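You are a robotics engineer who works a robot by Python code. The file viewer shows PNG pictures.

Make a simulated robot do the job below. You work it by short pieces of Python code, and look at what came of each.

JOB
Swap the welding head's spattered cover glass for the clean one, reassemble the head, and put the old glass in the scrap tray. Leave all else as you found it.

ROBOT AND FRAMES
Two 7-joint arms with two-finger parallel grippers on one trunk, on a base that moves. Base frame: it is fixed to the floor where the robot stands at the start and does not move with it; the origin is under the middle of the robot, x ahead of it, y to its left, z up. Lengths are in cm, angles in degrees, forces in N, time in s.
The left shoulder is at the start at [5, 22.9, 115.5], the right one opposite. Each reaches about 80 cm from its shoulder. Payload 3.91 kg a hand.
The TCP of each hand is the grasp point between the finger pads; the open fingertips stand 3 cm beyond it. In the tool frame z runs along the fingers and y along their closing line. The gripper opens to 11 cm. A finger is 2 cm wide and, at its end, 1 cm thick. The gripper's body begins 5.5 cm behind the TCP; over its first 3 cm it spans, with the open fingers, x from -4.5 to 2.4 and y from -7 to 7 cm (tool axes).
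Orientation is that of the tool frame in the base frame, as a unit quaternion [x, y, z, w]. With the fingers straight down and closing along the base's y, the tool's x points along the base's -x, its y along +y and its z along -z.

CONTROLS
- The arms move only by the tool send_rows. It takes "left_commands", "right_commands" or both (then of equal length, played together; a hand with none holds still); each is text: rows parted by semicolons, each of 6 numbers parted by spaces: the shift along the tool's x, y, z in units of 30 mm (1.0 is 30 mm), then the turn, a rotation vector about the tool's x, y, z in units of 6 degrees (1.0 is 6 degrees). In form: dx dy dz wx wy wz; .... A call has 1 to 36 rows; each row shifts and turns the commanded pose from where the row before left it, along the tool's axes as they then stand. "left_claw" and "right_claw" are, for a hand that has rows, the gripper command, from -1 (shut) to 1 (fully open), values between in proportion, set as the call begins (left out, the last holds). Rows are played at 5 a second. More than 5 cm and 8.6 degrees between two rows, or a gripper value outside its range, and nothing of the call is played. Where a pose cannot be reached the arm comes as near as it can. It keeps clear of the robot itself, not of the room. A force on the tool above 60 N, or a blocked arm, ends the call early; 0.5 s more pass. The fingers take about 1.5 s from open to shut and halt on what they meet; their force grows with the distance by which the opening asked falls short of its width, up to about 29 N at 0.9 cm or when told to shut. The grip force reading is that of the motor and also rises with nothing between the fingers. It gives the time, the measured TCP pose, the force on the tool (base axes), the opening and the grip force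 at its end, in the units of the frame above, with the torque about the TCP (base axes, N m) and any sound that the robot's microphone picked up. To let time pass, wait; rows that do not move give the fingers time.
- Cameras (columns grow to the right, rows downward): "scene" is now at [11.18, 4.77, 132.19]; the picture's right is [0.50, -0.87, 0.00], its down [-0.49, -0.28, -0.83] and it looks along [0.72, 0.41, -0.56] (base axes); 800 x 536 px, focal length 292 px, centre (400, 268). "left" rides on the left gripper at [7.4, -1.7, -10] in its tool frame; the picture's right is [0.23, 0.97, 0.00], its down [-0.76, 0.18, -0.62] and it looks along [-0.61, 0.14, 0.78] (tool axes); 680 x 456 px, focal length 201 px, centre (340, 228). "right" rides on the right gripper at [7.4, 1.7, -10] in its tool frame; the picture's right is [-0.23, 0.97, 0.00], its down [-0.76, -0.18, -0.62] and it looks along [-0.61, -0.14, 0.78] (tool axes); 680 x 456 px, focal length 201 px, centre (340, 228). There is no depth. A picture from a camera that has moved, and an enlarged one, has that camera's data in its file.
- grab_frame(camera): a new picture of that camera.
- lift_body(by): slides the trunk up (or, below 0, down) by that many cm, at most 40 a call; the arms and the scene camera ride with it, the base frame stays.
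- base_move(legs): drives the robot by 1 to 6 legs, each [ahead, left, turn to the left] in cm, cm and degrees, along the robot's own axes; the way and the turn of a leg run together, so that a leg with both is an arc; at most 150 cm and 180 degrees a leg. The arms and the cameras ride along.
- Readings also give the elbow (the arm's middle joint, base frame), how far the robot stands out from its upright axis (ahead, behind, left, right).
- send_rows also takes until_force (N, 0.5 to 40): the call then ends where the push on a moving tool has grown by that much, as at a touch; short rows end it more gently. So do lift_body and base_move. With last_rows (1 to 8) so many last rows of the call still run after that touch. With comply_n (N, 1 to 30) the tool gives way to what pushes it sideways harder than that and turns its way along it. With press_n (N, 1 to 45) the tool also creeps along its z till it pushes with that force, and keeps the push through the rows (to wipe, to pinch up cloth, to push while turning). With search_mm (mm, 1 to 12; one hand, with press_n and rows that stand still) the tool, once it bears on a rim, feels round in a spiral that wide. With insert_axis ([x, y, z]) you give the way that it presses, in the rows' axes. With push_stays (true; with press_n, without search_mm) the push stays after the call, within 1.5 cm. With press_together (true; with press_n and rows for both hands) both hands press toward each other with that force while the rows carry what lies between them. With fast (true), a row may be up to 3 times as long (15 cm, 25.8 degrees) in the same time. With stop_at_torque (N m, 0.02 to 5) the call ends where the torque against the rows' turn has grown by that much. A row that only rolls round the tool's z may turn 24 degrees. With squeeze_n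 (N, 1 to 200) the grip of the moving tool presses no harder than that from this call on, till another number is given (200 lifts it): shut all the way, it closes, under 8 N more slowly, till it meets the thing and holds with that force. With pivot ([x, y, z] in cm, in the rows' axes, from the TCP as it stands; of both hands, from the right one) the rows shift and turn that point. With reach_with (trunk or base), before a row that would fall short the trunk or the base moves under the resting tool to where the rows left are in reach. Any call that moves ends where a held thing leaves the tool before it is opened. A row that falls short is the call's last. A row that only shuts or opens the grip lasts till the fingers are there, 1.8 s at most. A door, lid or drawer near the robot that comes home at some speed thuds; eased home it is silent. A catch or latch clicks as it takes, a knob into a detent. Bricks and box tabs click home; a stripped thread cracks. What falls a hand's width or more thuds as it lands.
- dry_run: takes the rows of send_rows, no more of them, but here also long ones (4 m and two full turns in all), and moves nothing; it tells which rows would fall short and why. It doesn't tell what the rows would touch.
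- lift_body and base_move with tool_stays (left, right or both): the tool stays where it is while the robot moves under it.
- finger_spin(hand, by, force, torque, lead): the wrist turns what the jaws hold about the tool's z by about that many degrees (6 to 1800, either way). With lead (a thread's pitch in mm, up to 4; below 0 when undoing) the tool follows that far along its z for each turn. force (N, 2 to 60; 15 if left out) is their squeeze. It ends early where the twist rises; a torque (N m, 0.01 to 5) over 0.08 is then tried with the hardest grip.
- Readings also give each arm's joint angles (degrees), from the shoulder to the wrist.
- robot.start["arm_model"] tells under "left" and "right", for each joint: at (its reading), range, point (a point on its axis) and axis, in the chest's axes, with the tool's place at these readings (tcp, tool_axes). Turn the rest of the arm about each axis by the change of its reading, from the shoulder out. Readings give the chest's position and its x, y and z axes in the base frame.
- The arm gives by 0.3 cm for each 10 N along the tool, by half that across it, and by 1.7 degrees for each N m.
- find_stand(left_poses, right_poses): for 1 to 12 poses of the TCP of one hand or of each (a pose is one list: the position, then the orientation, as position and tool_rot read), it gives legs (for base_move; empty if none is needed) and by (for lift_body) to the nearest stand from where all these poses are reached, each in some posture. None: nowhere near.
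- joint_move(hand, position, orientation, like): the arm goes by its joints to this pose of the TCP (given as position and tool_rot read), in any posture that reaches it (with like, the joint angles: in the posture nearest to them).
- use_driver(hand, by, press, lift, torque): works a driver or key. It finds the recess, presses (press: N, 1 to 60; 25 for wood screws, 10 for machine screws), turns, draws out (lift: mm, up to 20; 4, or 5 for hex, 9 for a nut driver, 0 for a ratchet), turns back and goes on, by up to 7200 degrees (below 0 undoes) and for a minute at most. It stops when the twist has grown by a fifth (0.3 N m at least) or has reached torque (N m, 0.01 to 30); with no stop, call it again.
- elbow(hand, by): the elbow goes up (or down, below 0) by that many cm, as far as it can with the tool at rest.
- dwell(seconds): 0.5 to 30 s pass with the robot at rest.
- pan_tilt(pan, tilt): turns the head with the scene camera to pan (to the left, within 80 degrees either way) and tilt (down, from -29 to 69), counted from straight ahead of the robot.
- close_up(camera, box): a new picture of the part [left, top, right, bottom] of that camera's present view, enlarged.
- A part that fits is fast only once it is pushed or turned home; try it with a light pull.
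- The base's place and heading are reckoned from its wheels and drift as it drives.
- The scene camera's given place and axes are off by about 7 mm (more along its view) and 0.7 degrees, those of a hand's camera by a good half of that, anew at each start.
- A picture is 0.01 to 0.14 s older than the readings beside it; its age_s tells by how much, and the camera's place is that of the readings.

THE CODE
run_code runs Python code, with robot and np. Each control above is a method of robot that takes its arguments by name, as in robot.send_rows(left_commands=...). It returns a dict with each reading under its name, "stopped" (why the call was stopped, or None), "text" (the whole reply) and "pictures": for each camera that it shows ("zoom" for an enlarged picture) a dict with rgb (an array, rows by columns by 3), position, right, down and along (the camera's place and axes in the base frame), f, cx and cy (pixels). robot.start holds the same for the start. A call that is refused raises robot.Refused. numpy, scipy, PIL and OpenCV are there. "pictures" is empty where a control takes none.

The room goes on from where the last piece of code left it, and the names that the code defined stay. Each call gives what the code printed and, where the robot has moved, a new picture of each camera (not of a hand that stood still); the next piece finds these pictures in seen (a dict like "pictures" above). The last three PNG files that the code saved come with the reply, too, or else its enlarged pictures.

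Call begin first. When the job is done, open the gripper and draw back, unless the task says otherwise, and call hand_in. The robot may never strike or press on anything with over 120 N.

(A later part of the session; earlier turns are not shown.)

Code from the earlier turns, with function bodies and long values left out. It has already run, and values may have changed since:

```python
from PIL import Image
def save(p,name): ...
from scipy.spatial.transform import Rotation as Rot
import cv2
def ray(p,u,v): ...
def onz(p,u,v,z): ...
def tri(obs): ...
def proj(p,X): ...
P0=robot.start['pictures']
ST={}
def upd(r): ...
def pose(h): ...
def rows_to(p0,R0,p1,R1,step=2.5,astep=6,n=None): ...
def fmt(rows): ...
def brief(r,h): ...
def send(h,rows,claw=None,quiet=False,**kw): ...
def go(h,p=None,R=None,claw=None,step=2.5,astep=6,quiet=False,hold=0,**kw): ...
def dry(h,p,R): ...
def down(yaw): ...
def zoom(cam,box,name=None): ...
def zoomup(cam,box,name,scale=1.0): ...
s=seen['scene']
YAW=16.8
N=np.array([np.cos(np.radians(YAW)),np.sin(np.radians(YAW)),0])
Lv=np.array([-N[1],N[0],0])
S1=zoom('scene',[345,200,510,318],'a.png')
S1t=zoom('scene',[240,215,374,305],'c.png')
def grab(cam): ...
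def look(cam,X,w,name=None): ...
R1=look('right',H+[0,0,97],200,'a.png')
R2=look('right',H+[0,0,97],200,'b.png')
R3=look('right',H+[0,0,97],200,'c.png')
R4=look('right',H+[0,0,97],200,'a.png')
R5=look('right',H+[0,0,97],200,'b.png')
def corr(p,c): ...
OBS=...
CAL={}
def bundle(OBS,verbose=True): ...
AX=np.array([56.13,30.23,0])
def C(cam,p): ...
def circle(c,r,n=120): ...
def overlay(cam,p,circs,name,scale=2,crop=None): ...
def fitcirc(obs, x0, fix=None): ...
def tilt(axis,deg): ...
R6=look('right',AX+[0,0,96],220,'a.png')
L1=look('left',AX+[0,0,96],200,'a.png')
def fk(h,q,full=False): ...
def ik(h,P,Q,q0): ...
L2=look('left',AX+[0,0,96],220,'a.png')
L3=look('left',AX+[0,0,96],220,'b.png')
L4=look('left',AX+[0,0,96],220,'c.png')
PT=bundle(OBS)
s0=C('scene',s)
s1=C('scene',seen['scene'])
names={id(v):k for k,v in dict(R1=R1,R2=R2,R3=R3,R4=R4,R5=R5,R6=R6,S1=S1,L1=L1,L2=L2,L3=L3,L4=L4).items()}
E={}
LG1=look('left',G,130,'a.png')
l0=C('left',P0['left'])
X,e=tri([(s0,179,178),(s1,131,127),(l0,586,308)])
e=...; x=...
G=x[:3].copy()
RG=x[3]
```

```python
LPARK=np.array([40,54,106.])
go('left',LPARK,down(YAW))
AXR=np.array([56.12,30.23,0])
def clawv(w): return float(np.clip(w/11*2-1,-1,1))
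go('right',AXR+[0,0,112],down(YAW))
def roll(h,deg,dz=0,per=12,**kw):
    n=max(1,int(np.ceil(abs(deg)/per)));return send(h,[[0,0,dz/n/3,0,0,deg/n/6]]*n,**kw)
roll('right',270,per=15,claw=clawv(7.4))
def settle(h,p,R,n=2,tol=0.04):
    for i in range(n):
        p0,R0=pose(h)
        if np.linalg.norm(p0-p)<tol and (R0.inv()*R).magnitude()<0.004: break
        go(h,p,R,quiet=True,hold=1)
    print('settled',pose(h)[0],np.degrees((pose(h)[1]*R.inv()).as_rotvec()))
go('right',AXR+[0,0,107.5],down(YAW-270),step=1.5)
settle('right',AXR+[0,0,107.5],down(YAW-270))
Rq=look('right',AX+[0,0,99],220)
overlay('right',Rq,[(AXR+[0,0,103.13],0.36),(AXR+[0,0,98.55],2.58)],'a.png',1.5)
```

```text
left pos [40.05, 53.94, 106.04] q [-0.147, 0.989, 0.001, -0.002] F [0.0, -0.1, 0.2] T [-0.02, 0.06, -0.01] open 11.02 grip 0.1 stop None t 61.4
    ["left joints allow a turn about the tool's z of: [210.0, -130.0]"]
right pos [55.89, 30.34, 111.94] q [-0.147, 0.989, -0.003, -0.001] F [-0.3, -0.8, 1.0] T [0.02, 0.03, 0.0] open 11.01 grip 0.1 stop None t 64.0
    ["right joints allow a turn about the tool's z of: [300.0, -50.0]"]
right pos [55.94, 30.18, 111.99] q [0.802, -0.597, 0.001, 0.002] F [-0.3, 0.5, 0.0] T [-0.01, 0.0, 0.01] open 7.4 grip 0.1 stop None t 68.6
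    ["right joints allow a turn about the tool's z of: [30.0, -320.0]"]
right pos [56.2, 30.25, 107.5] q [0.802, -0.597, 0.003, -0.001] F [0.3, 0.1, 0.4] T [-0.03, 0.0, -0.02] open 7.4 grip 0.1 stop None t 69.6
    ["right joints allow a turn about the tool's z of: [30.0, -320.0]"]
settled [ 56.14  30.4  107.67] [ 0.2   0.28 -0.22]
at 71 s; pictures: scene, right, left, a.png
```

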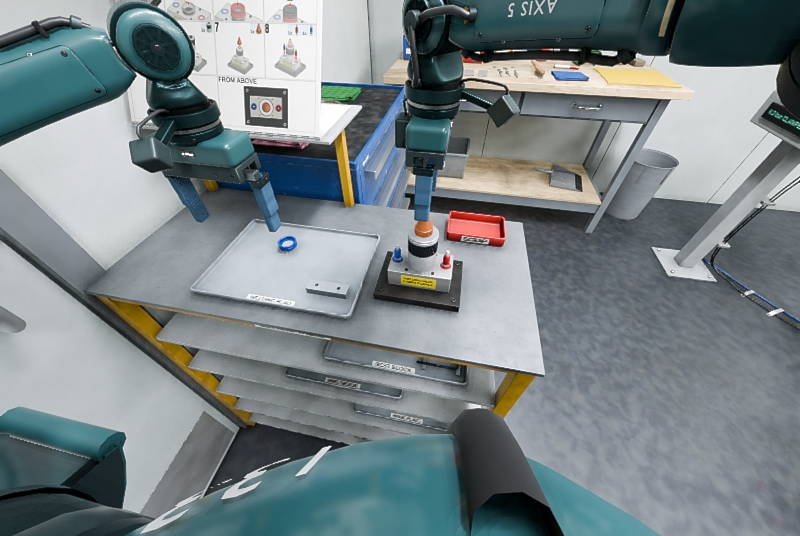

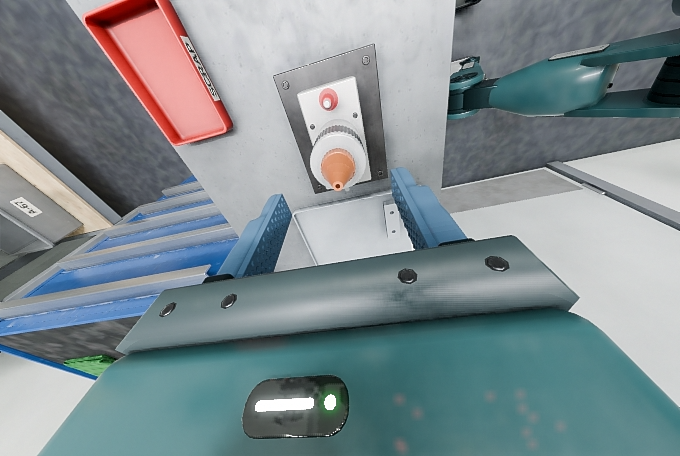

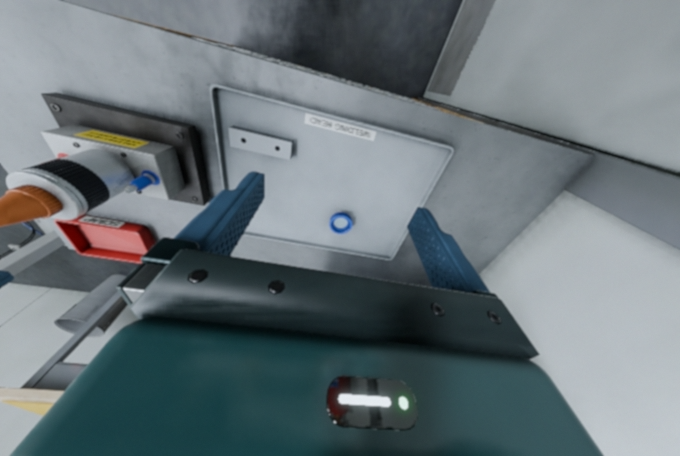

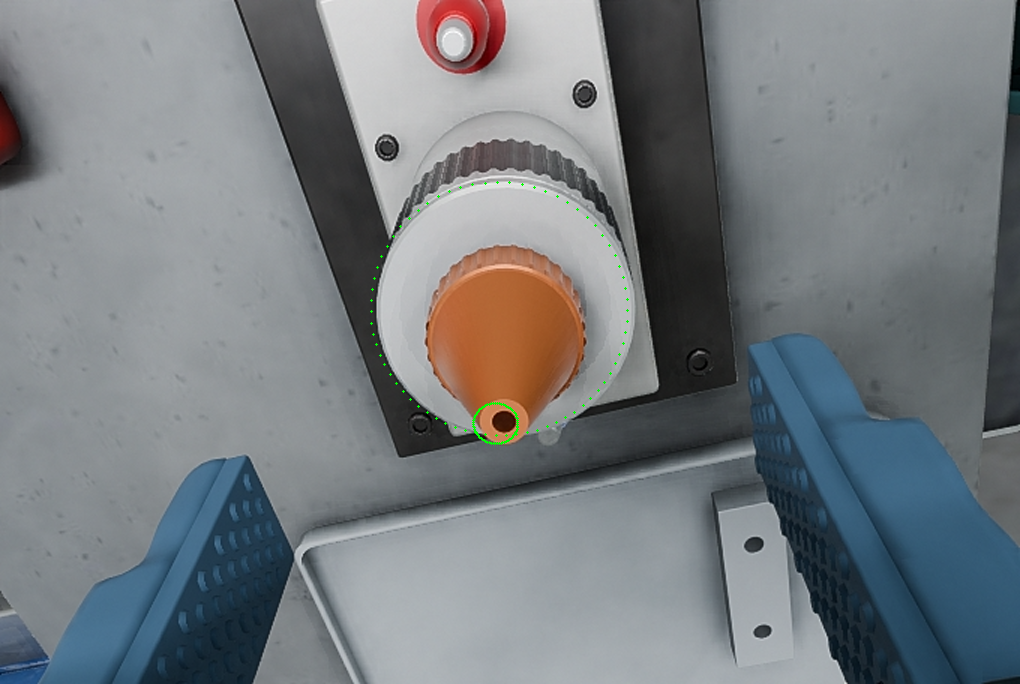

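```python
def find_dark(p,guess,rad=14):
    g=cv2.cvtColor(p['rgb'],cv2.COLOR_RGB2GRAY).astype(float);u,v=int(guess[0]),int(guess[1])
    w=g[v-rad:v+rad+1,u-rad:u+rad+1];t=(w.min()+np.median(w))/2
    n,lab,st,ce=cv2.connectedComponentsWithStats((w<t).astype(np.uint8))
    k=lab[np.unravel_index(np.argmin(cv2.GaussianBlur(w,(0,0),2)),w.shape)]
    return ce[k]+[u-rad+.5,v-rad+.5]
def tiploc(z=103.13):
    p=zoom('right',[230,95,450,243]);q=C('right',p);uv=find_dark(p,proj(q,AXR+[0,0,z]));X=onz(q,*uv,z)
    P,Q=pose('right');return uv,X,Q.inv().apply(X-P)
print(tiploc())
for i in range(3):
    r=send('right',[[0]*6]*2);print(tiploc())
for d in (0.1,-0.1,0.1,-0.1):
    r=send('right',[[d/3,0,0,0,0,0],[0]*6]);print(d,tiploc())
```

```text
(array([333.02, 281.04]), array([ 55.99,  30.18, 103.13]), array([0.19, 0.19, 4.54]))
right pos [56.12, 30.39, 107.65] q [0.802, -0.598, -0.003, 0.002] F [-0.2, -0.5, 0.3] T [-0.04, 0.0, 0.0] open 7.4 grip 0.0 stop None t 71.1
    ["right joints allow a turn about the tool's z of: [30.0, -320.0]"]
(array([331.87, 282.21]), array([ 55.99,  30.19, 103.13]), array([0.17, 0.15, 4.52]))
right pos [56.11, 30.39, 107.65] q [0.802, -0.597, -0.002, 0.002] F [-0.8, 0.0, -1.0] T [0.03, -0.02, 0.0] open 7.4 grip 0.0 stop None t 71.6
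    ["right joints allow a turn about the tool's z of: [30.0, -320.0]"]
(array([331.86, 282.06]), array([ 55.99,  30.18, 103.13]), array([0.17, 0.15, 4.52]))
right pos [56.12, 30.39, 107.66] q [0.802, -0.598, -0.002, 0.001] F [0.0, -0.4, 0.3] T [-0.01, 0.01, 0.03] open 7.4 grip 0.0 stop None t 72.1
    ["right joints allow a turn about the tool's z of: [30.0, -320.0]"]
(array([331.96, 282.09]), array([ 55.99,  30.19, 103.13]), array([0.17, 0.17, 4.53]))
right pos [56.25, 30.23, 107.72] q [0.802, -0.598, -0.003, 0.001] F [0.5, 0.5, 0.3] T [0.0, -0.01, -0.03] open 7.4 grip 0.0 stop None t 72.6
    ["right joints allow a turn about the tool's z of: [30.0, -320.0]"]
0.1 (array([334.33, 283.82]), array([ 56.13,  30.35, 103.13]), array([-0.13,  0.06,  4.59]))
right pos [56.19, 30.36, 107.57] q [0.802, -0.597, -0.003, 0.002] F [0.0, -1.0, 0.3] T [0.01, 0.01, 0.01] open 7.4 grip 0.1 stop None t 73.1
    ["right joints allow a turn about the tool's z of: [30.0, -320.0]"]
-0.1 (array([331.54, 282.21]), array([ 55.99,  30.27, 103.13]), array([0.04, 0.19, 4.44]))
right pos [56.14, 30.32, 107.61] q [0.802, -0.598, -0.002, 0.002] F [-0.7, -0.4, 0.0] T [-0.04, 0.05, -0.04] open 7.4 grip 0.1 stop None t 73.6
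    ["right joints allow a turn about the tool's z of: [30.0, -320.0]"]
0.1 (array([334.06, 283.88]), array([ 56.13,  30.19, 103.13]), array([0.12, 0.02, 4.48]))
right pos [56.2, 30.33, 107.68] q [0.802, -0.597, -0.001, 0.001] F [-0.1, 0.7, 0.2] T [0.01, -0.03, 0.02] open 7.4 grip 0.1 stop None t 74.1
    ["right joints allow a turn about the tool's z of: [30.0, -320.0]"]
-0.1 (array([332.  , 280.07]), array([ 56.06,  30.11, 103.13]), array([0.17, 0.19, 4.55]))
at 74 s; pictures: scene, 095_zoom.png, 097_zoom.png, 099_zoom.png
```

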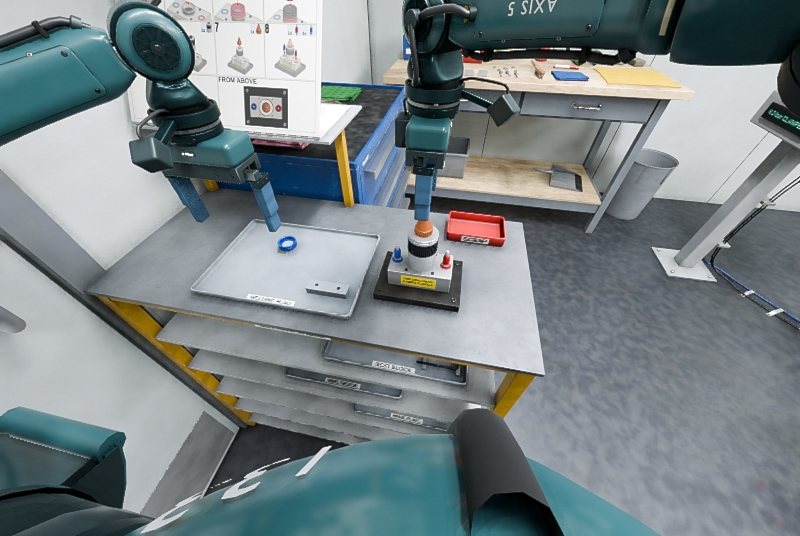

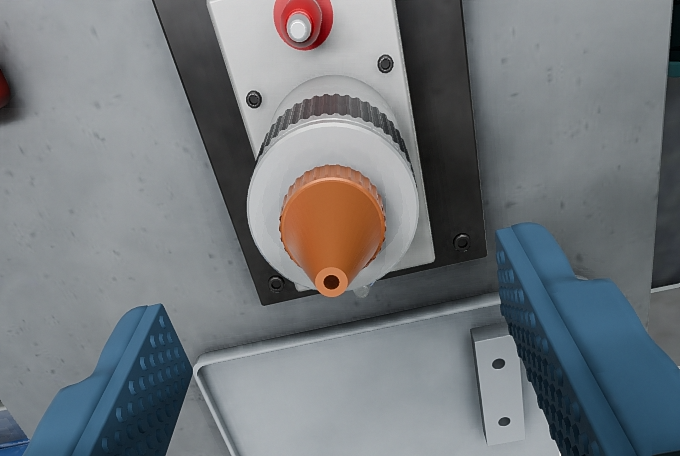

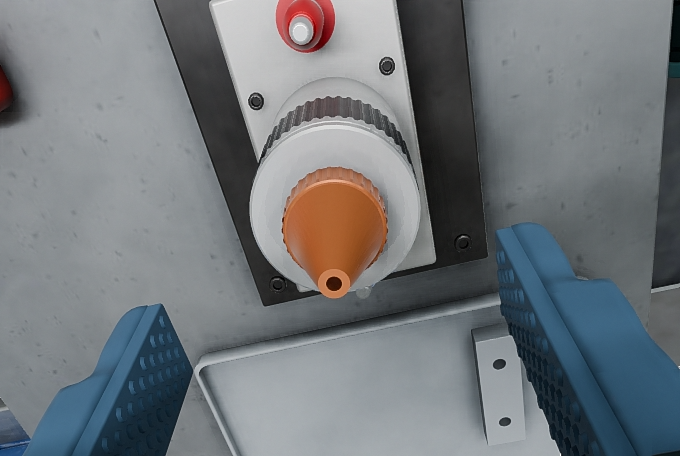

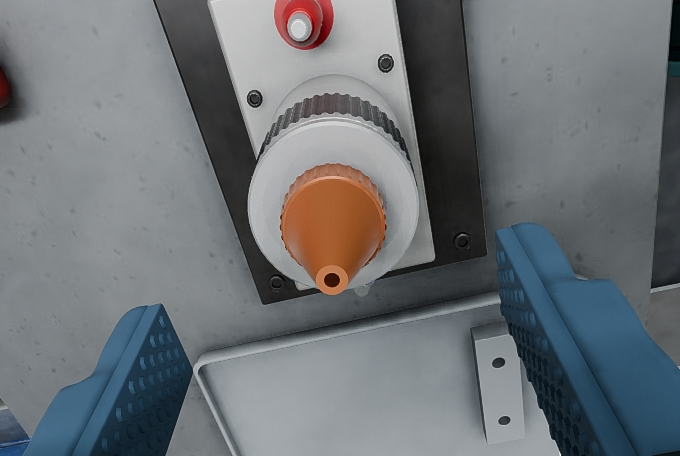

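```python
CMD={'right':[np.array([56.17,30.37,107.65]),down(YAW-270)],'left':[LPARK.copy(),down(YAW)]}
def meas(h): return np.array(ST[h+'_position'],float),Rot.from_quat(ST[h+'_tool_rot'])
def pose(h): return CMD[h][0].copy(),CMD[h][1]
def send(h,rows,claw=None,quiet=False,**kw):
    a={h+'_commands':fmt(rows)}
    if claw is not None: a[h+'_claw']=claw
    r=upd(robot.send_rows(**a,**kw))
    p,R=CMD[h]
    for w in rows:
        p=p+R.apply(np.array(w[:3],float)*3);R=R*Rot.from_rotvec(np.radians(np.array(w[3:],float)*6))
    pm,Rm=meas(h)
    if r['stopped'] or 'out of reach' in r['text'] or any(k in kw for k in('press_n','comply_n')):
        p,R=pm,Rm; print('  (tracker reset)')
    CMD[h]=[p,R]
    if not quiet:
        print(h,'pos',pm,'err',pm-p,np.degrees((Rm*R.inv()).as_rotvec()),'F',r[h+'_contact_force'],'T',r[h+'_wrist_torque'],'open',r[h+'_opening'],'grip',r[h+'_grasp_force'],'stop',r['stopped'])
        extra=[l for l in r['text'].split('\n') if not any(l.startswith(k) for k in('time','left_','right_','trunk tr','robot x','stands out','chest','head pan','left joints allow','right joints allow'))]
        if extra: print('   ',extra)
    return r
def nomcam(h):
    sy=1 if h=='right' else -1
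    pos=np.array([7.4,1.7*sy,-10]);al=np.array([-0.61,-0.14*sy,0.78]);return pos,al
# mean camera-in-tool over tiny moves
acc=[];ms=[]
for i in range(16):
    r=send('right',[[(-1)**i*0.1/3,0,0,0,0,0],[0]*6],quiet=True);pm,Rm=meas('right');f=grab('right')
    ms.append(np.r_[pm-CMD['right'][0],np.degrees((Rm*CMD['right'][1].inv()).as_rotvec())])
    acc.append(np.r_[Rm.inv().apply(f['position']-pm),Rm.inv().apply(f['right']),Rm.inv().apply(f['down']),Rm.inv().apply(f['along'])])
acc=np.array(acc);ms=np.array(ms)
with np.printoptions(precision=4): print(acc.mean(0),acc.std(0),ms.mean(0),ms.std(0),sep='\n')
```

```text
[  7.3819   1.7794 -10.0643  -0.2269   0.9739  -0.      -0.7619  -0.1776
  -0.6229  -0.6066  -0.1413   0.7823]
[0.07   0.0692 0.0859 0.0014 0.0003 0.0015 0.001  0.0015 0.0011 0.0011
 0.0014 0.0008]
[-0.0301 -0.0615 -0.0319  0.086   0.284  -0.1559]
[0.0426 0.057  0.067  0.0623 0.0857 0.0564]
at 82 s; pictures: scene
```

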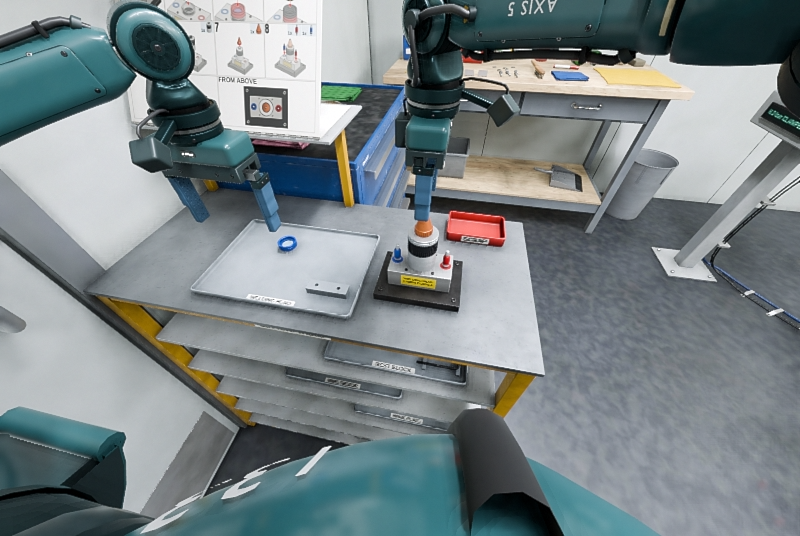

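```python
m=ms.mean(0);CMD['right']=[CMD['right'][0]+m[:3],Rot.from_rotvec(np.radians(m[3:]))*CMD['right'][1]]
am=acc.mean(0)
def orth(r_,a_):
    a_=np.array(a_)/np.linalg.norm(a_);r_=np.array(r_)-a_*(a_@r_);r_/=np.linalg.norm(r_);return r_,np.cross(a_,r_),a_
r_,d_,a_=orth(am[3:6],am[9:12])
NOM={'right':dict(position=np.array([7.40,1.74,-10.03]),right=r_,down=d_,along=a_),
     'left':dict(position=np.array([7.40,-1.74,-10.03]),right=r_*[-1,1,1],down=d_*[1,-1,1],along=a_*[1,-1,1])}
def toolcam(h,p):
    q=dict(p);q.update(NOM[h]);return corr(q,CAL[h])
def cmdcam(h,p,PR=None):
    P,Q=pose(h) if PR is None else PR;q=toolcam(h,p)
    q['position']=P+Q.apply(q['position'])
    for k in('right','down','along'): q[k]=Q.apply(q[k])
    return q
AXR=np.array([56.09,30.23,0])
go('right',AXR+[0,0,107.6],down(YAW-270),hold=1)
def tiploc(z=103.13):
    p=zoom('right',[230,95,450,243]);q=cmdcam('right',p);uv=find_dark(p,proj(q,AXR+[0,0,z]));X=onz(q,*uv,z);return uv,X
print(tiploc())
go('right',AXR+[0,0,101.5],down(YAW-270),step=1,until_force=4)
go('right',AXR+[0,0,98.9],down(YAW-270),step=.5,until_force=4)
zoomup('scene',[360,175,490,262],'a.png')
```

```text
right pos [ 56.12  30.14 107.52] err [ 0.03 -0.09 -0.08] [ 0.02  0.41 -0.06] F [0.5, 0.0, -0.5] T [0.02, -0.01, 0.03] open 7.4 grip 0.0 stop None
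(array([328.64, 287.5 ]), array([ 56.15,  30.37, 103.13]))
right pos [ 56.1   30.28 101.44] err [ 0.01  0.05 -0.06] [-0.32 -0.05  0.03] F [-0.8, -0.2, 0.8] T [-0.02, 0.05, -0.01] open 7.4 grip 0.0 stop None
right pos [56.11 30.18 98.89] err [ 0.02 -0.05 -0.01] [-0.32 -0.05  0.03] F [0.8, -0.1, -0.2] T [-0.05, 0.01, 0.01] open 7.4 grip 0.1 stop None
at 88 s; pictures: scene, right, a.png
```

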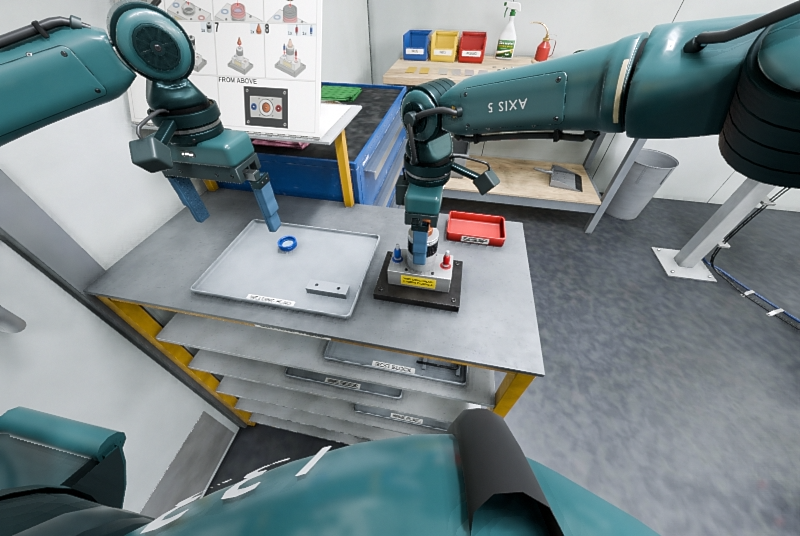

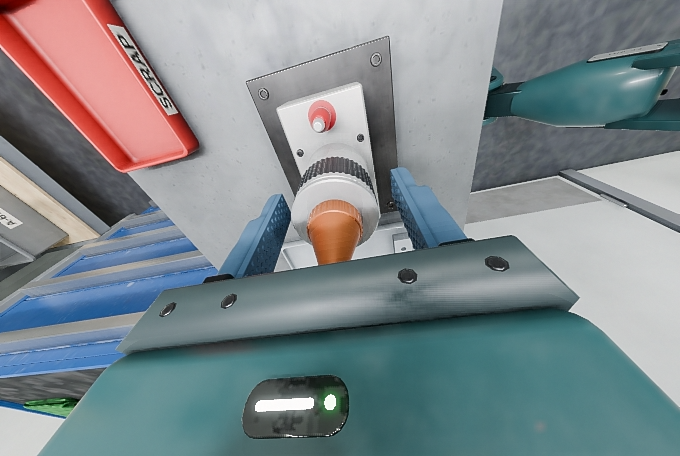

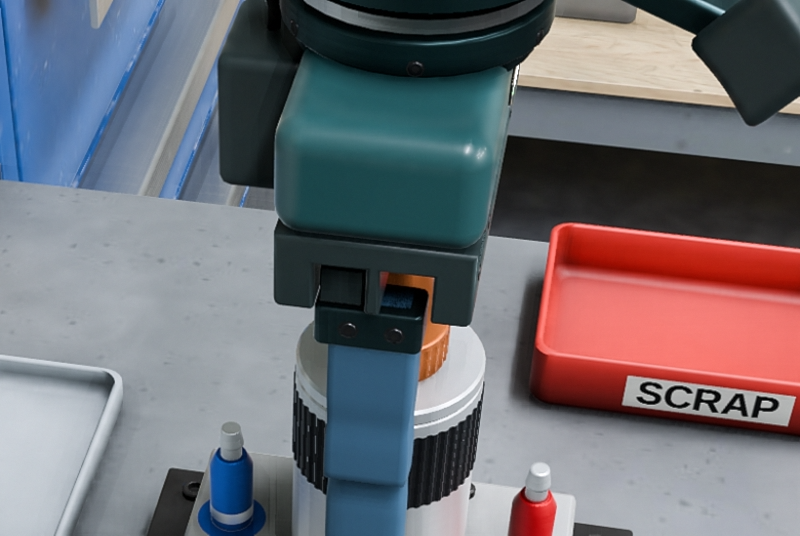

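```python
def ovl(q,circs,name,scale=2,crop=None,n=72):
    im=cv2.resize(q['rgb'],None,fx=scale,fy=scale,interpolation=cv2.INTER_CUBIC).copy()
    for c,r in circs:
        for X in circle(c,r,n):
            u=proj(q,X)*scale
            cv2.circle(im,(int(u[0]),int(u[1])),1,(0,255,0),-1)
    if crop: im=im[int(crop[1]*scale):int(crop[3]*scale),int(crop[0]*scale):int(crop[2]*scale)]
    Image.fromarray(im).save(name)
p=zoom('right',[250,140,430,261]);ovl(cmdcam('right',p),[(AXR+[0,0,98.55],2.58),(AXR+[0,0,99.7],1.5)],'a.png',1.5)
r=send('right',[[0]*6]*8,claw=-1,squeeze_n=20)
r=send('right',[[0]*6]*4)
print(r['text'])
p=zoom('right',[250,140,430,261]);ovl(cmdcam('right',p),[(AXR+[0,0,98.55],2.58),(AXR+[0,0,99.7],1.5)],'b.png',1.5)
```

```text
right pos [56.25 30.12 98.93] err [ 0.16 -0.11  0.03] [-0.32 -0.05  0.03] F [2.5, 2.2, -0.4] T [-0.06, 0.0, 0.01] open 5.18 grip 16.9 stop None
right pos [56.25 30.12 98.93] err [ 0.16 -0.11  0.03] [-0.32 -0.05  0.03] F [2.7, 1.3, 0.3] T [0.01, 0.0, -0.02] open 5.18 grip 17.6 stop None
time: 91.0
left_position: [40.2, 54.02, 105.78]
left_tool_rot: [-0.147, 0.989, 0.001, -0.003]
left_contact_force: [0.3, -0.2, 0.5]
left_mean force: [-0.03, 0.23, -0.1]
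left_wrist_torque: [-0.02, -0.01, 0.0]
left_opening: 11.02
left_grasp_force: 0.1
left_joint angles: [102.0, 67.0, -87.3, 106.7, 98.7, -102.1, 40.9]
left_elbow: [12.75, 64.24, 118.57]
right_position: [56.25, 30.12, 98.93]
right_tool_rot: [0.803, -0.596, 0.002, 0.002]
right_contact_force: [2.7, 1.3, 0.3]
right_mean force: [2.55, 1.35, 0.01]
right_wrist_torque: [0.01, 0.0, -0.02]
right_opening: 5.18
right_grasp_force: 17.6
right_joint angles: [111.2, -5.8, -120.4, 64.0, -55.5, 73.2, 148.8]
right_elbow: [47.18, 2.68, 125.62]
right joints allow a turn about the tool's z of: [40.0, -320.0]
trunk travel left (down, up): [-37.6, 12.7]
robot x, y, heading: [9.5, 10.01, 16.6]
stands out: [56.1, 29.5, 57.0, 29.5]
chest position: [9.37, 10.13, 115.53]
chest axes: [[0.9571, 0.2898, -0.0004], [-0.2898, 0.9571, -0.0001], [0.0003, 0.0002, 1.0]]
head pan, tilt: [12.0, 44.9]
at 91 s; pictures: scene, right, a.png, b.png
```

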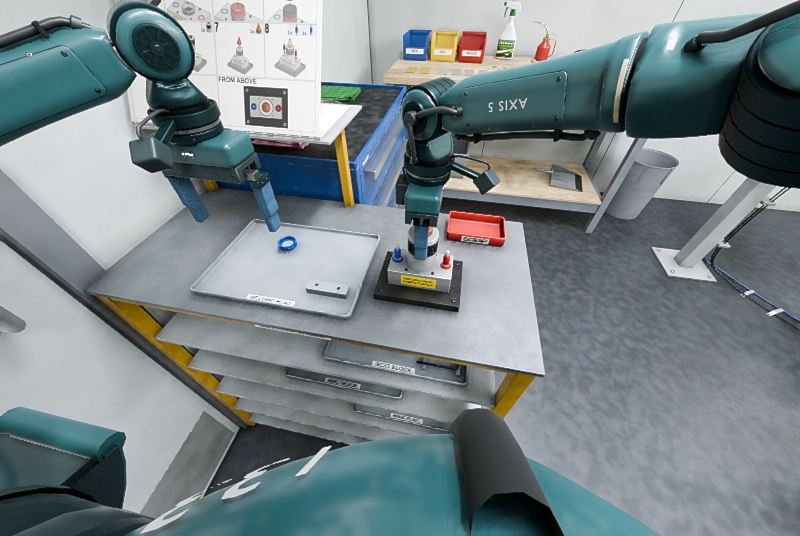

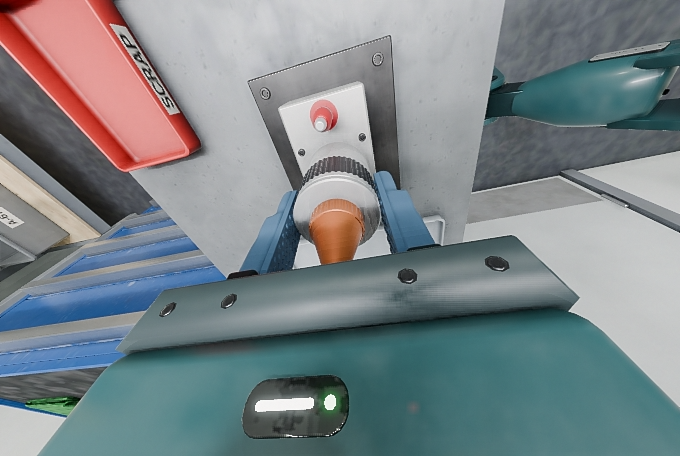

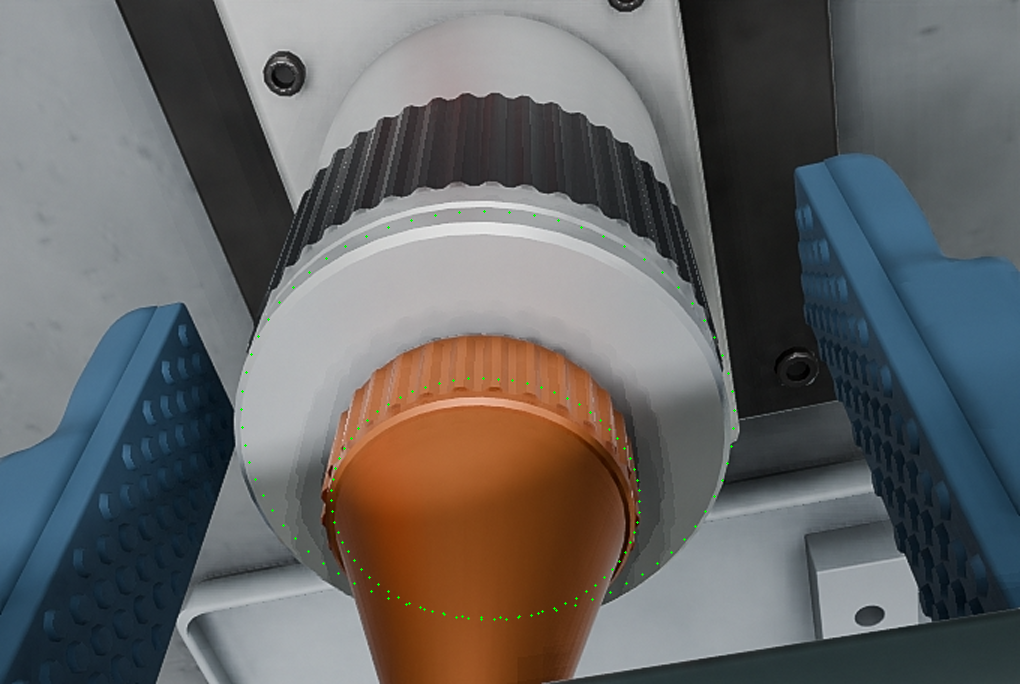

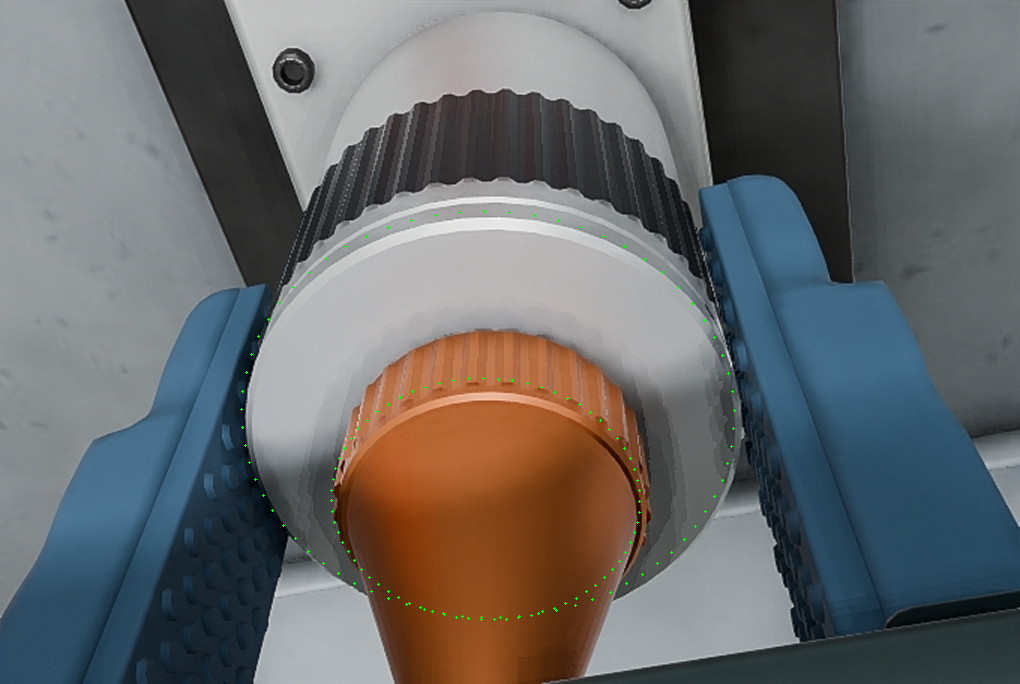

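```python
def mf(h,t=1.0):
    r=upd(robot.dwell(seconds=t));return np.array(r[h+'_mean force'] if h+'_mean force' in r else r[h+'_contact_force'])
send('right',[[0]*6]*4,claw=clawv(6.2),quiet=True)
AXR=np.array([56.16,30.33,0])
go('right',AXR+[0,0,98.9],down(YAW-270),quiet=True)
roll('right',-90,per=6,until_force=4)
zoomup('scene',[360,200,490,287],'a.png')
send('right',[[0]*6]*6,claw=-1,squeeze_n=20)
F=mf('right');print(F,F@N,F@Lv)
```

```text
right pos [56.2  30.38 98.89] err [ 0.04  0.05 -0.01] [-0.32 -0.16  0.11] F [-0.5, 0.4, -0.5] T [0.01, 0.01, 0.0] open 6.17 grip 0.0 stop None
right pos [56.19 30.41 98.89] err [ 0.03  0.08 -0.01] [-0.21 -0.15  0.22] F [0.1, 0.2, 0.0] T [0.03, -0.03, -0.01] open 5.19 grip 17.5 stop None
[-0.08 -0.08  0.11] -0.09970810355812312 -0.05346301604700765
at 99 s; pictures: scene, right, a.png
```

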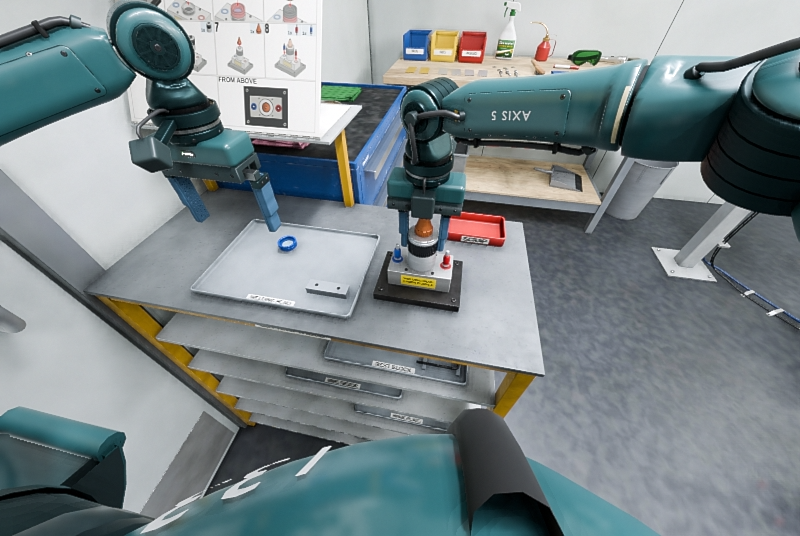

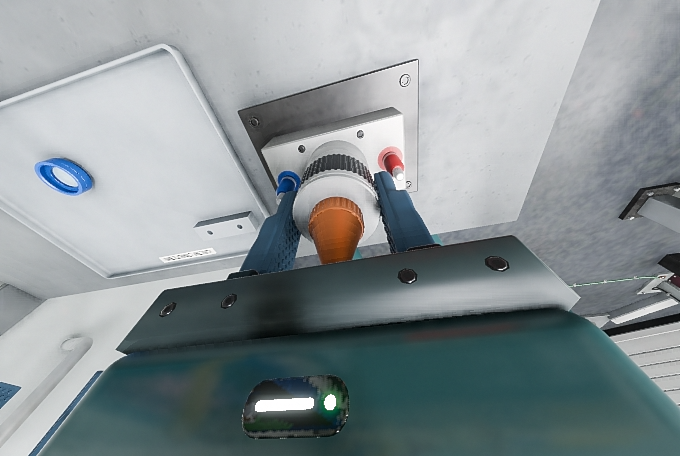

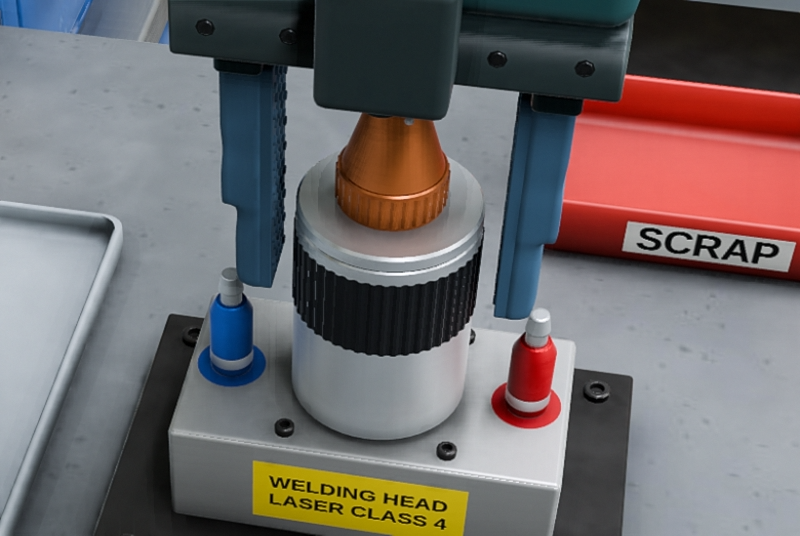

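```python
send('right',[[0]*6]*4,claw=clawv(6.2),quiet=True)
roll('right',90,per=12)
send('right',[[0]*6]*6,claw=-1,squeeze_n=200)
print(mf('right'))
B0=zoom('right',[250,140,430,261],'a.png')
tot=0
for d in (-3,-3,-6,-8,-10):
    r=roll('right',d,per=3);tot+=d;print(tot)
B1=zoom('right',[250,140,430,261],'b.png')
```

```text
right pos [56.23 30.43 98.87] err [ 0.07  0.1  -0.03] [-0.25  0.04  0.03] F [0.2, 0.6, 0.7] T [0.02, -0.02, -0.02] open 6.2 grip 0.0 stop None
right pos [56.22 30.42 98.91] err [0.06 0.09 0.01] [-0.16 -0.02 -0.13] F [-0.3, 1.1, 0.1] T [-0.03, 0.01, -0.03] open 5.19 grip 28.9 stop None
[-0.08 -0.24  0.06]
right pos [56.22 30.42 98.92] err [0.06 0.09 0.02] [-0.23 -0.12 -1.  ] F [-0.8, 0.6, -0.3] T [-0.05, 0.01, -0.42] open 5.19 grip 28.8 stop None
-3
right pos [56.22 30.42 98.92] err [0.06 0.09 0.02] [-0.22 -0.13 -0.63] F [0.0, 0.6, -0.6] T [-0.03, 0.02, -0.43] open 5.19 grip 28.9 stop None
-6
right pos [56.22 30.42 98.92] err [0.06 0.09 0.02] [-0.12 -0.2  -0.65] F [0.1, 0.4, 0.5] T [0.03, 0.01, -0.31] open 5.19 grip 29.2 stop None
-12
right pos [56.22 30.42 98.92] err [0.06 0.09 0.02] [-0.15 -0.05 -0.29] F [-0.6, -1.0, 0.0] T [0.0, 0.04, -0.18] open 5.19 grip 28.8 stop None
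-20
right pos [56.21 30.42 98.93] err [0.05 0.09 0.03] [-0.04 -0.11  0.02] F [0.5, 0.0, 0.9] T [-0.02, 0.04, -0.06] open 5.19 grip 29.1 stop None
-30
at 108 s; pictures: scene, right, a.png, b.png
```

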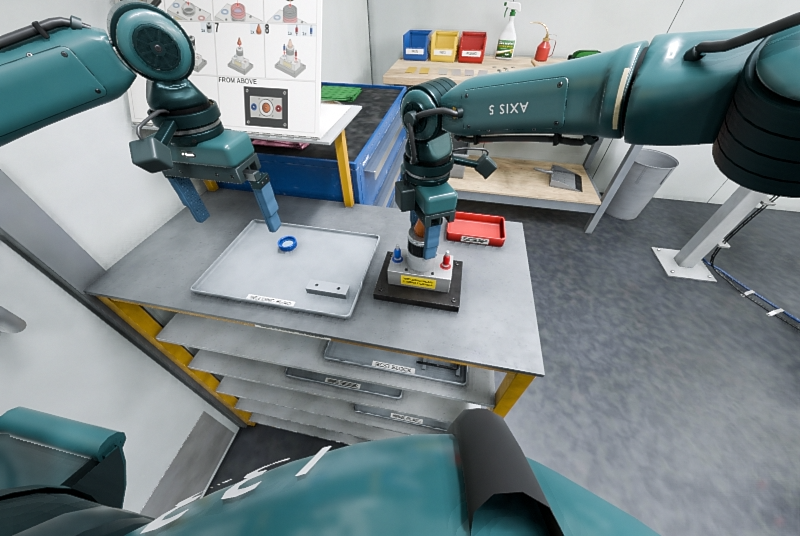

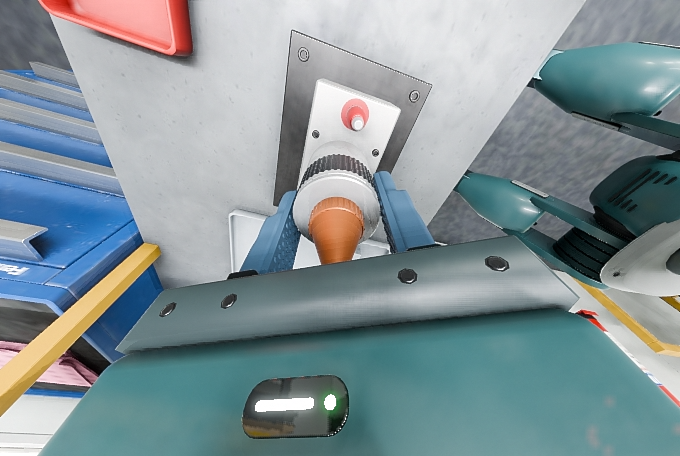

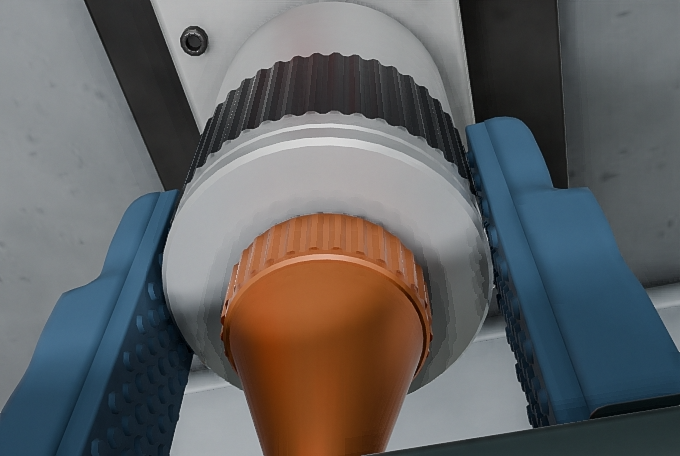

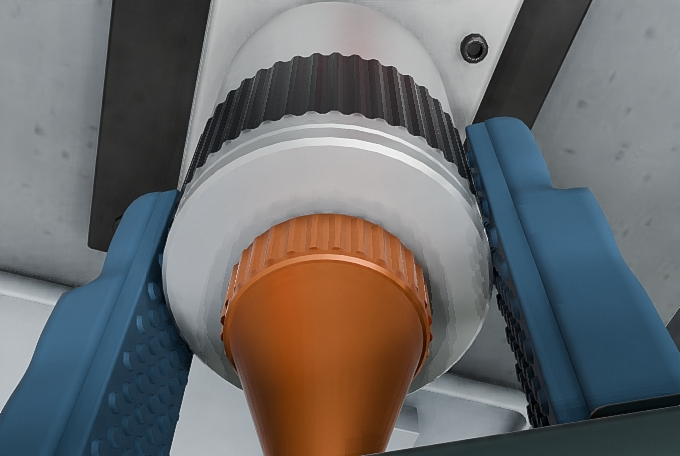

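```python
for i in range(6):
    r=roll('right',-45,dz=-0.025,per=9,quiet=True);tot-=45
    F=mf('right',0.6);print(tot,'z',round(pose('right')[0][2],3),F,ST['right_wrist_torque'],r['stopped'],[l for l in r['text'].split('\n') if 'sound' in l or 'heard' in l])
    if r['stopped'] or np.abs(F).max()>10: break
zoomup('scene',[360,200,490,287],'a.png')
```

```text
-75 z 98.925 [-0.24  0.2   0.23] [0.03, 0.01, 0.09] None []
-120 z 98.95 [-0.01  0.25  0.36] [0.01, 0.0, 0.05] None []
-165 z 98.975 [0.1  0.42 0.51] [0.01, -0.02, 0.03] None []
-210 z 99.0 [-0.48 -0.4  -2.52] [0.02, -0.02, 0.07] None []
-255 z 99.025 [-0.51  0.11 -2.47] [0.01, -0.02, 0.06] None []
-300 z 99.05 [-0.55 -0.19 -2.32] [0.02, 0.01, 0.04] None []
at 120 s; pictures: scene, right, a.png
```

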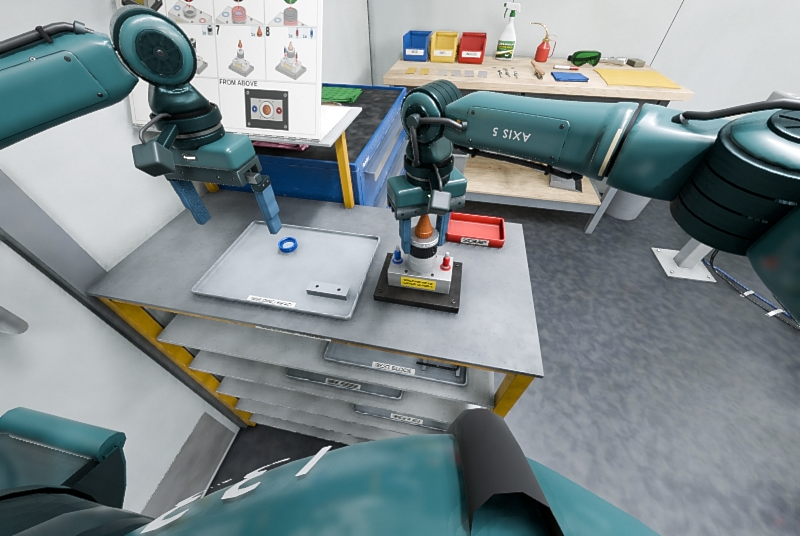

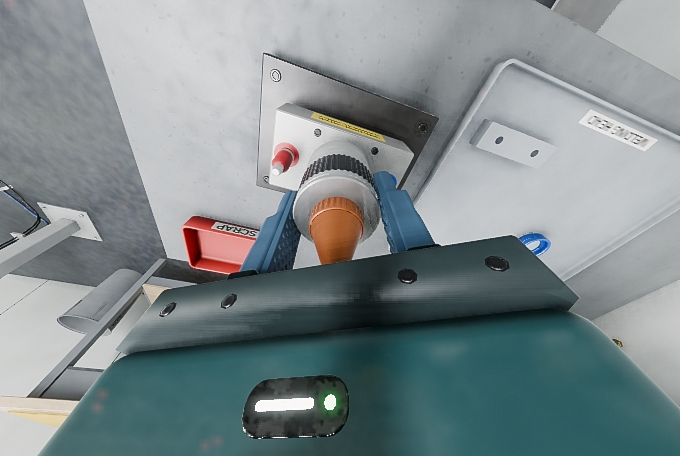

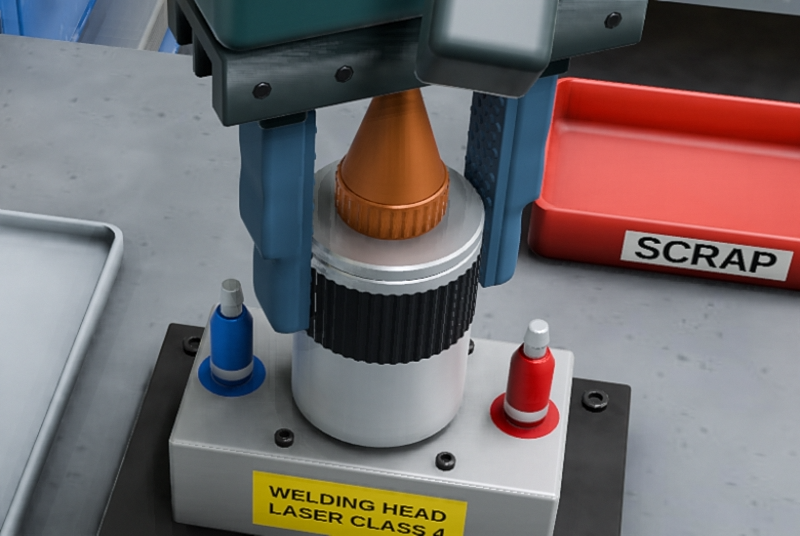

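```python
PB,RB=pose('right');print(PB)
r=go('right',PB+[0,0,0.4],step=0.1,until_force=5);print(mf('right',.6))
if not r['stopped']:
    r=go('right',PB+[0,0,2.5],step=0.25,until_force=4);print(mf('right',.6))
    zoomup('scene',[360,200,490,287],'a.png')
if not r['stopped']:
    r=go('right',PB+[0,0,9.5],step=0.35,until_force=4);print(mf('right',.6))
    zoomup('scene',[360,190,490,277],'b.png')
```

```text
[56.16 30.33 99.05]
  (tracker reset)
right pos [56.25 30.28 99.06] err [0. 0. 0.] [0. 0. 0.] F [2.4, 0.4, -1.4] T [-0.06, -0.04, 0.01] open 5.19 grip 28.9 stop stopped in row 4 (right hand): the force on the tool changed by as much as was asked; the commanded pose now lies on the row's line, as far along as the tool got
    ["stopped in row 4 (right hand): the force on the tool changed by as much as was asked; the commanded pose now lies on the row's line, as far along as the tool got"]
[ 1.9   1.24 -0.66]
at 122 s; pictures: scene
```

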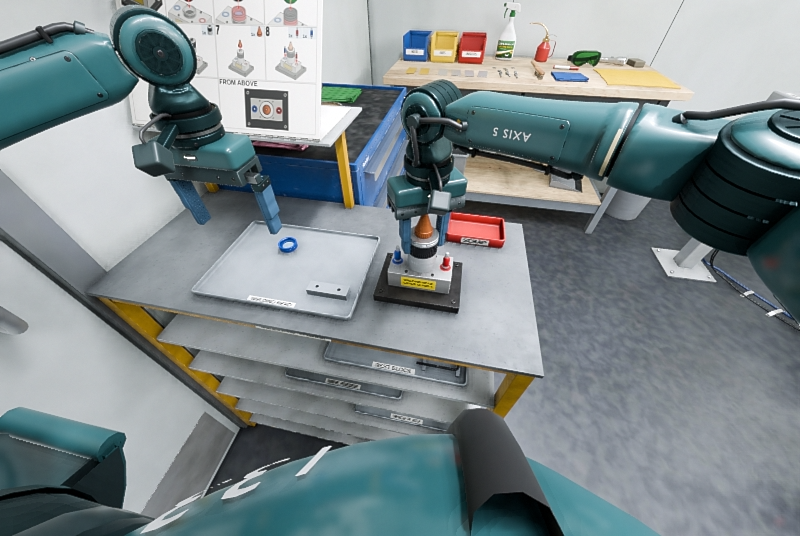

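```python
CMD['right']=[np.array([56.16,30.33,99.06]),RB]
def send(h,rows,claw=None,quiet=False,**kw):
    a={h+'_commands':fmt(rows)}
    if claw is not None: a[h+'_claw']=claw
    r=upd(robot.send_rows(**a,**kw))
    p,R=CMD[h];path=[(p,R)]
    for w in rows:
        w=np.array(w,float)
        for k in range(1,11): path.append((p+R.apply(w[:3]*3)*k/10,R*Rot.from_rotvec(np.radians(w[3:]*6)*k/10)))
        p,R=path[-1]
    pm,Rm=meas(h)
    if r['stopped'] and "row's line" in r['stopped']:
        p,R=min(path,key=lambda x:np.linalg.norm(x[0]-pm)+5*(x[1]*Rm.inv()).magnitude())
    elif r['stopped'] or 'out of reach' in r['text'] or any(k in kw for k in('press_n','comply_n')):
        p,R=pm,Rm; print('  (tracker reset)')
    CMD[h]=[p,R]
    extra=[l for l in r['text'].split('\n') if not any(l.startswith(k) for k in('time','left_','right_','trunk tr','robot x','stands out','chest','head pan','left joints allow','right joints allow','stopped'))]
    if not quiet or r['stopped']:
        print(h,'pos',pm,'err',pm-p,np.degrees((Rm*R.inv()).as_rotvec()),'F',r[h+'_contact_force'],'T',r[h+'_wrist_torque'],'open',r[h+'_opening'],'grip',r[h+'_grasp_force'],'stop',r['stopped'])
    if extra: print('   ',extra)
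    return r
send('right',[[0]*6]*4,claw=clawv(6.2))
roll('right',300,per=15)
go('right',AXR+[0,0,99.05],down(YAW-270))
send('right',[[0]*6]*6,claw=-1);print(mf('right'))
for i in range(6):
    r=roll('right',-50,dz=-0.03,per=10,quiet=True);tot-=50
    F=mf('right',0.6);print(tot,'z',round(pose('right')[0][2],3),F,ST['right_wrist_torque'],r['stopped'])
    if r['stopped'] or np.abs(F).max()>10: break
zoomup('scene',[360,200,490,287],'a.png')
```

```text
right pos [56.26 30.27 99.06] err [ 0.1  -0.06  0.  ] [ 0.   -0.    0.23] F [0.2, -0.1, 0.1] T [0.0, 0.0, 0.03] open 6.14 grip 0.1 stop None
right pos [56.25 30.28 99.09] err [ 0.09 -0.05  0.03] [ 0.   -0.   -0.13] F [0.1, -0.6, 0.7] T [-0.02, 0.03, 0.02] open 6.14 grip 0.1 stop None
right pos [56.16 30.31 99.2 ] err [ 0.   -0.02  0.15] [ 0.09 -0.07  0.19] F [-0.8, 0.2, 0.4] T [-0.01, 0.0, 0.01] open 6.14 grip 0.0 stop None
right pos [56.17 30.31 99.21] err [ 0.01 -0.02  0.16] [ 0.09 -0.07  0.19] F [0.9, 0.0, 0.1] T [0.04, -0.01, -0.01] open 5.14 grip 28.6 stop None
[0.02 0.09 0.03]
-350 z 99.08 [-0.18  0.22  0.15] [-0.02, -0.01, -0.01] None
-400 z 99.11 [-0.71  0.11 -2.02] [0.0, -0.01, 0.09] None
-450 z 99.14 [-0.99 -0.22 -3.12] [0.0, -0.02, 0.04] None
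-500 z 99.17 [-0.63 -0.33 -2.73] [-0.04, -0.02, 0.07] None
-550 z 99.2 [-1.1  -0.71 -2.98] [-0.02, -0.01, 0.04] None
-600 z 99.23 [-2.82 -2.32 -4.99] [0.02, -0.07, -0.06] None
at 143 s; pictures: scene, a.png
```

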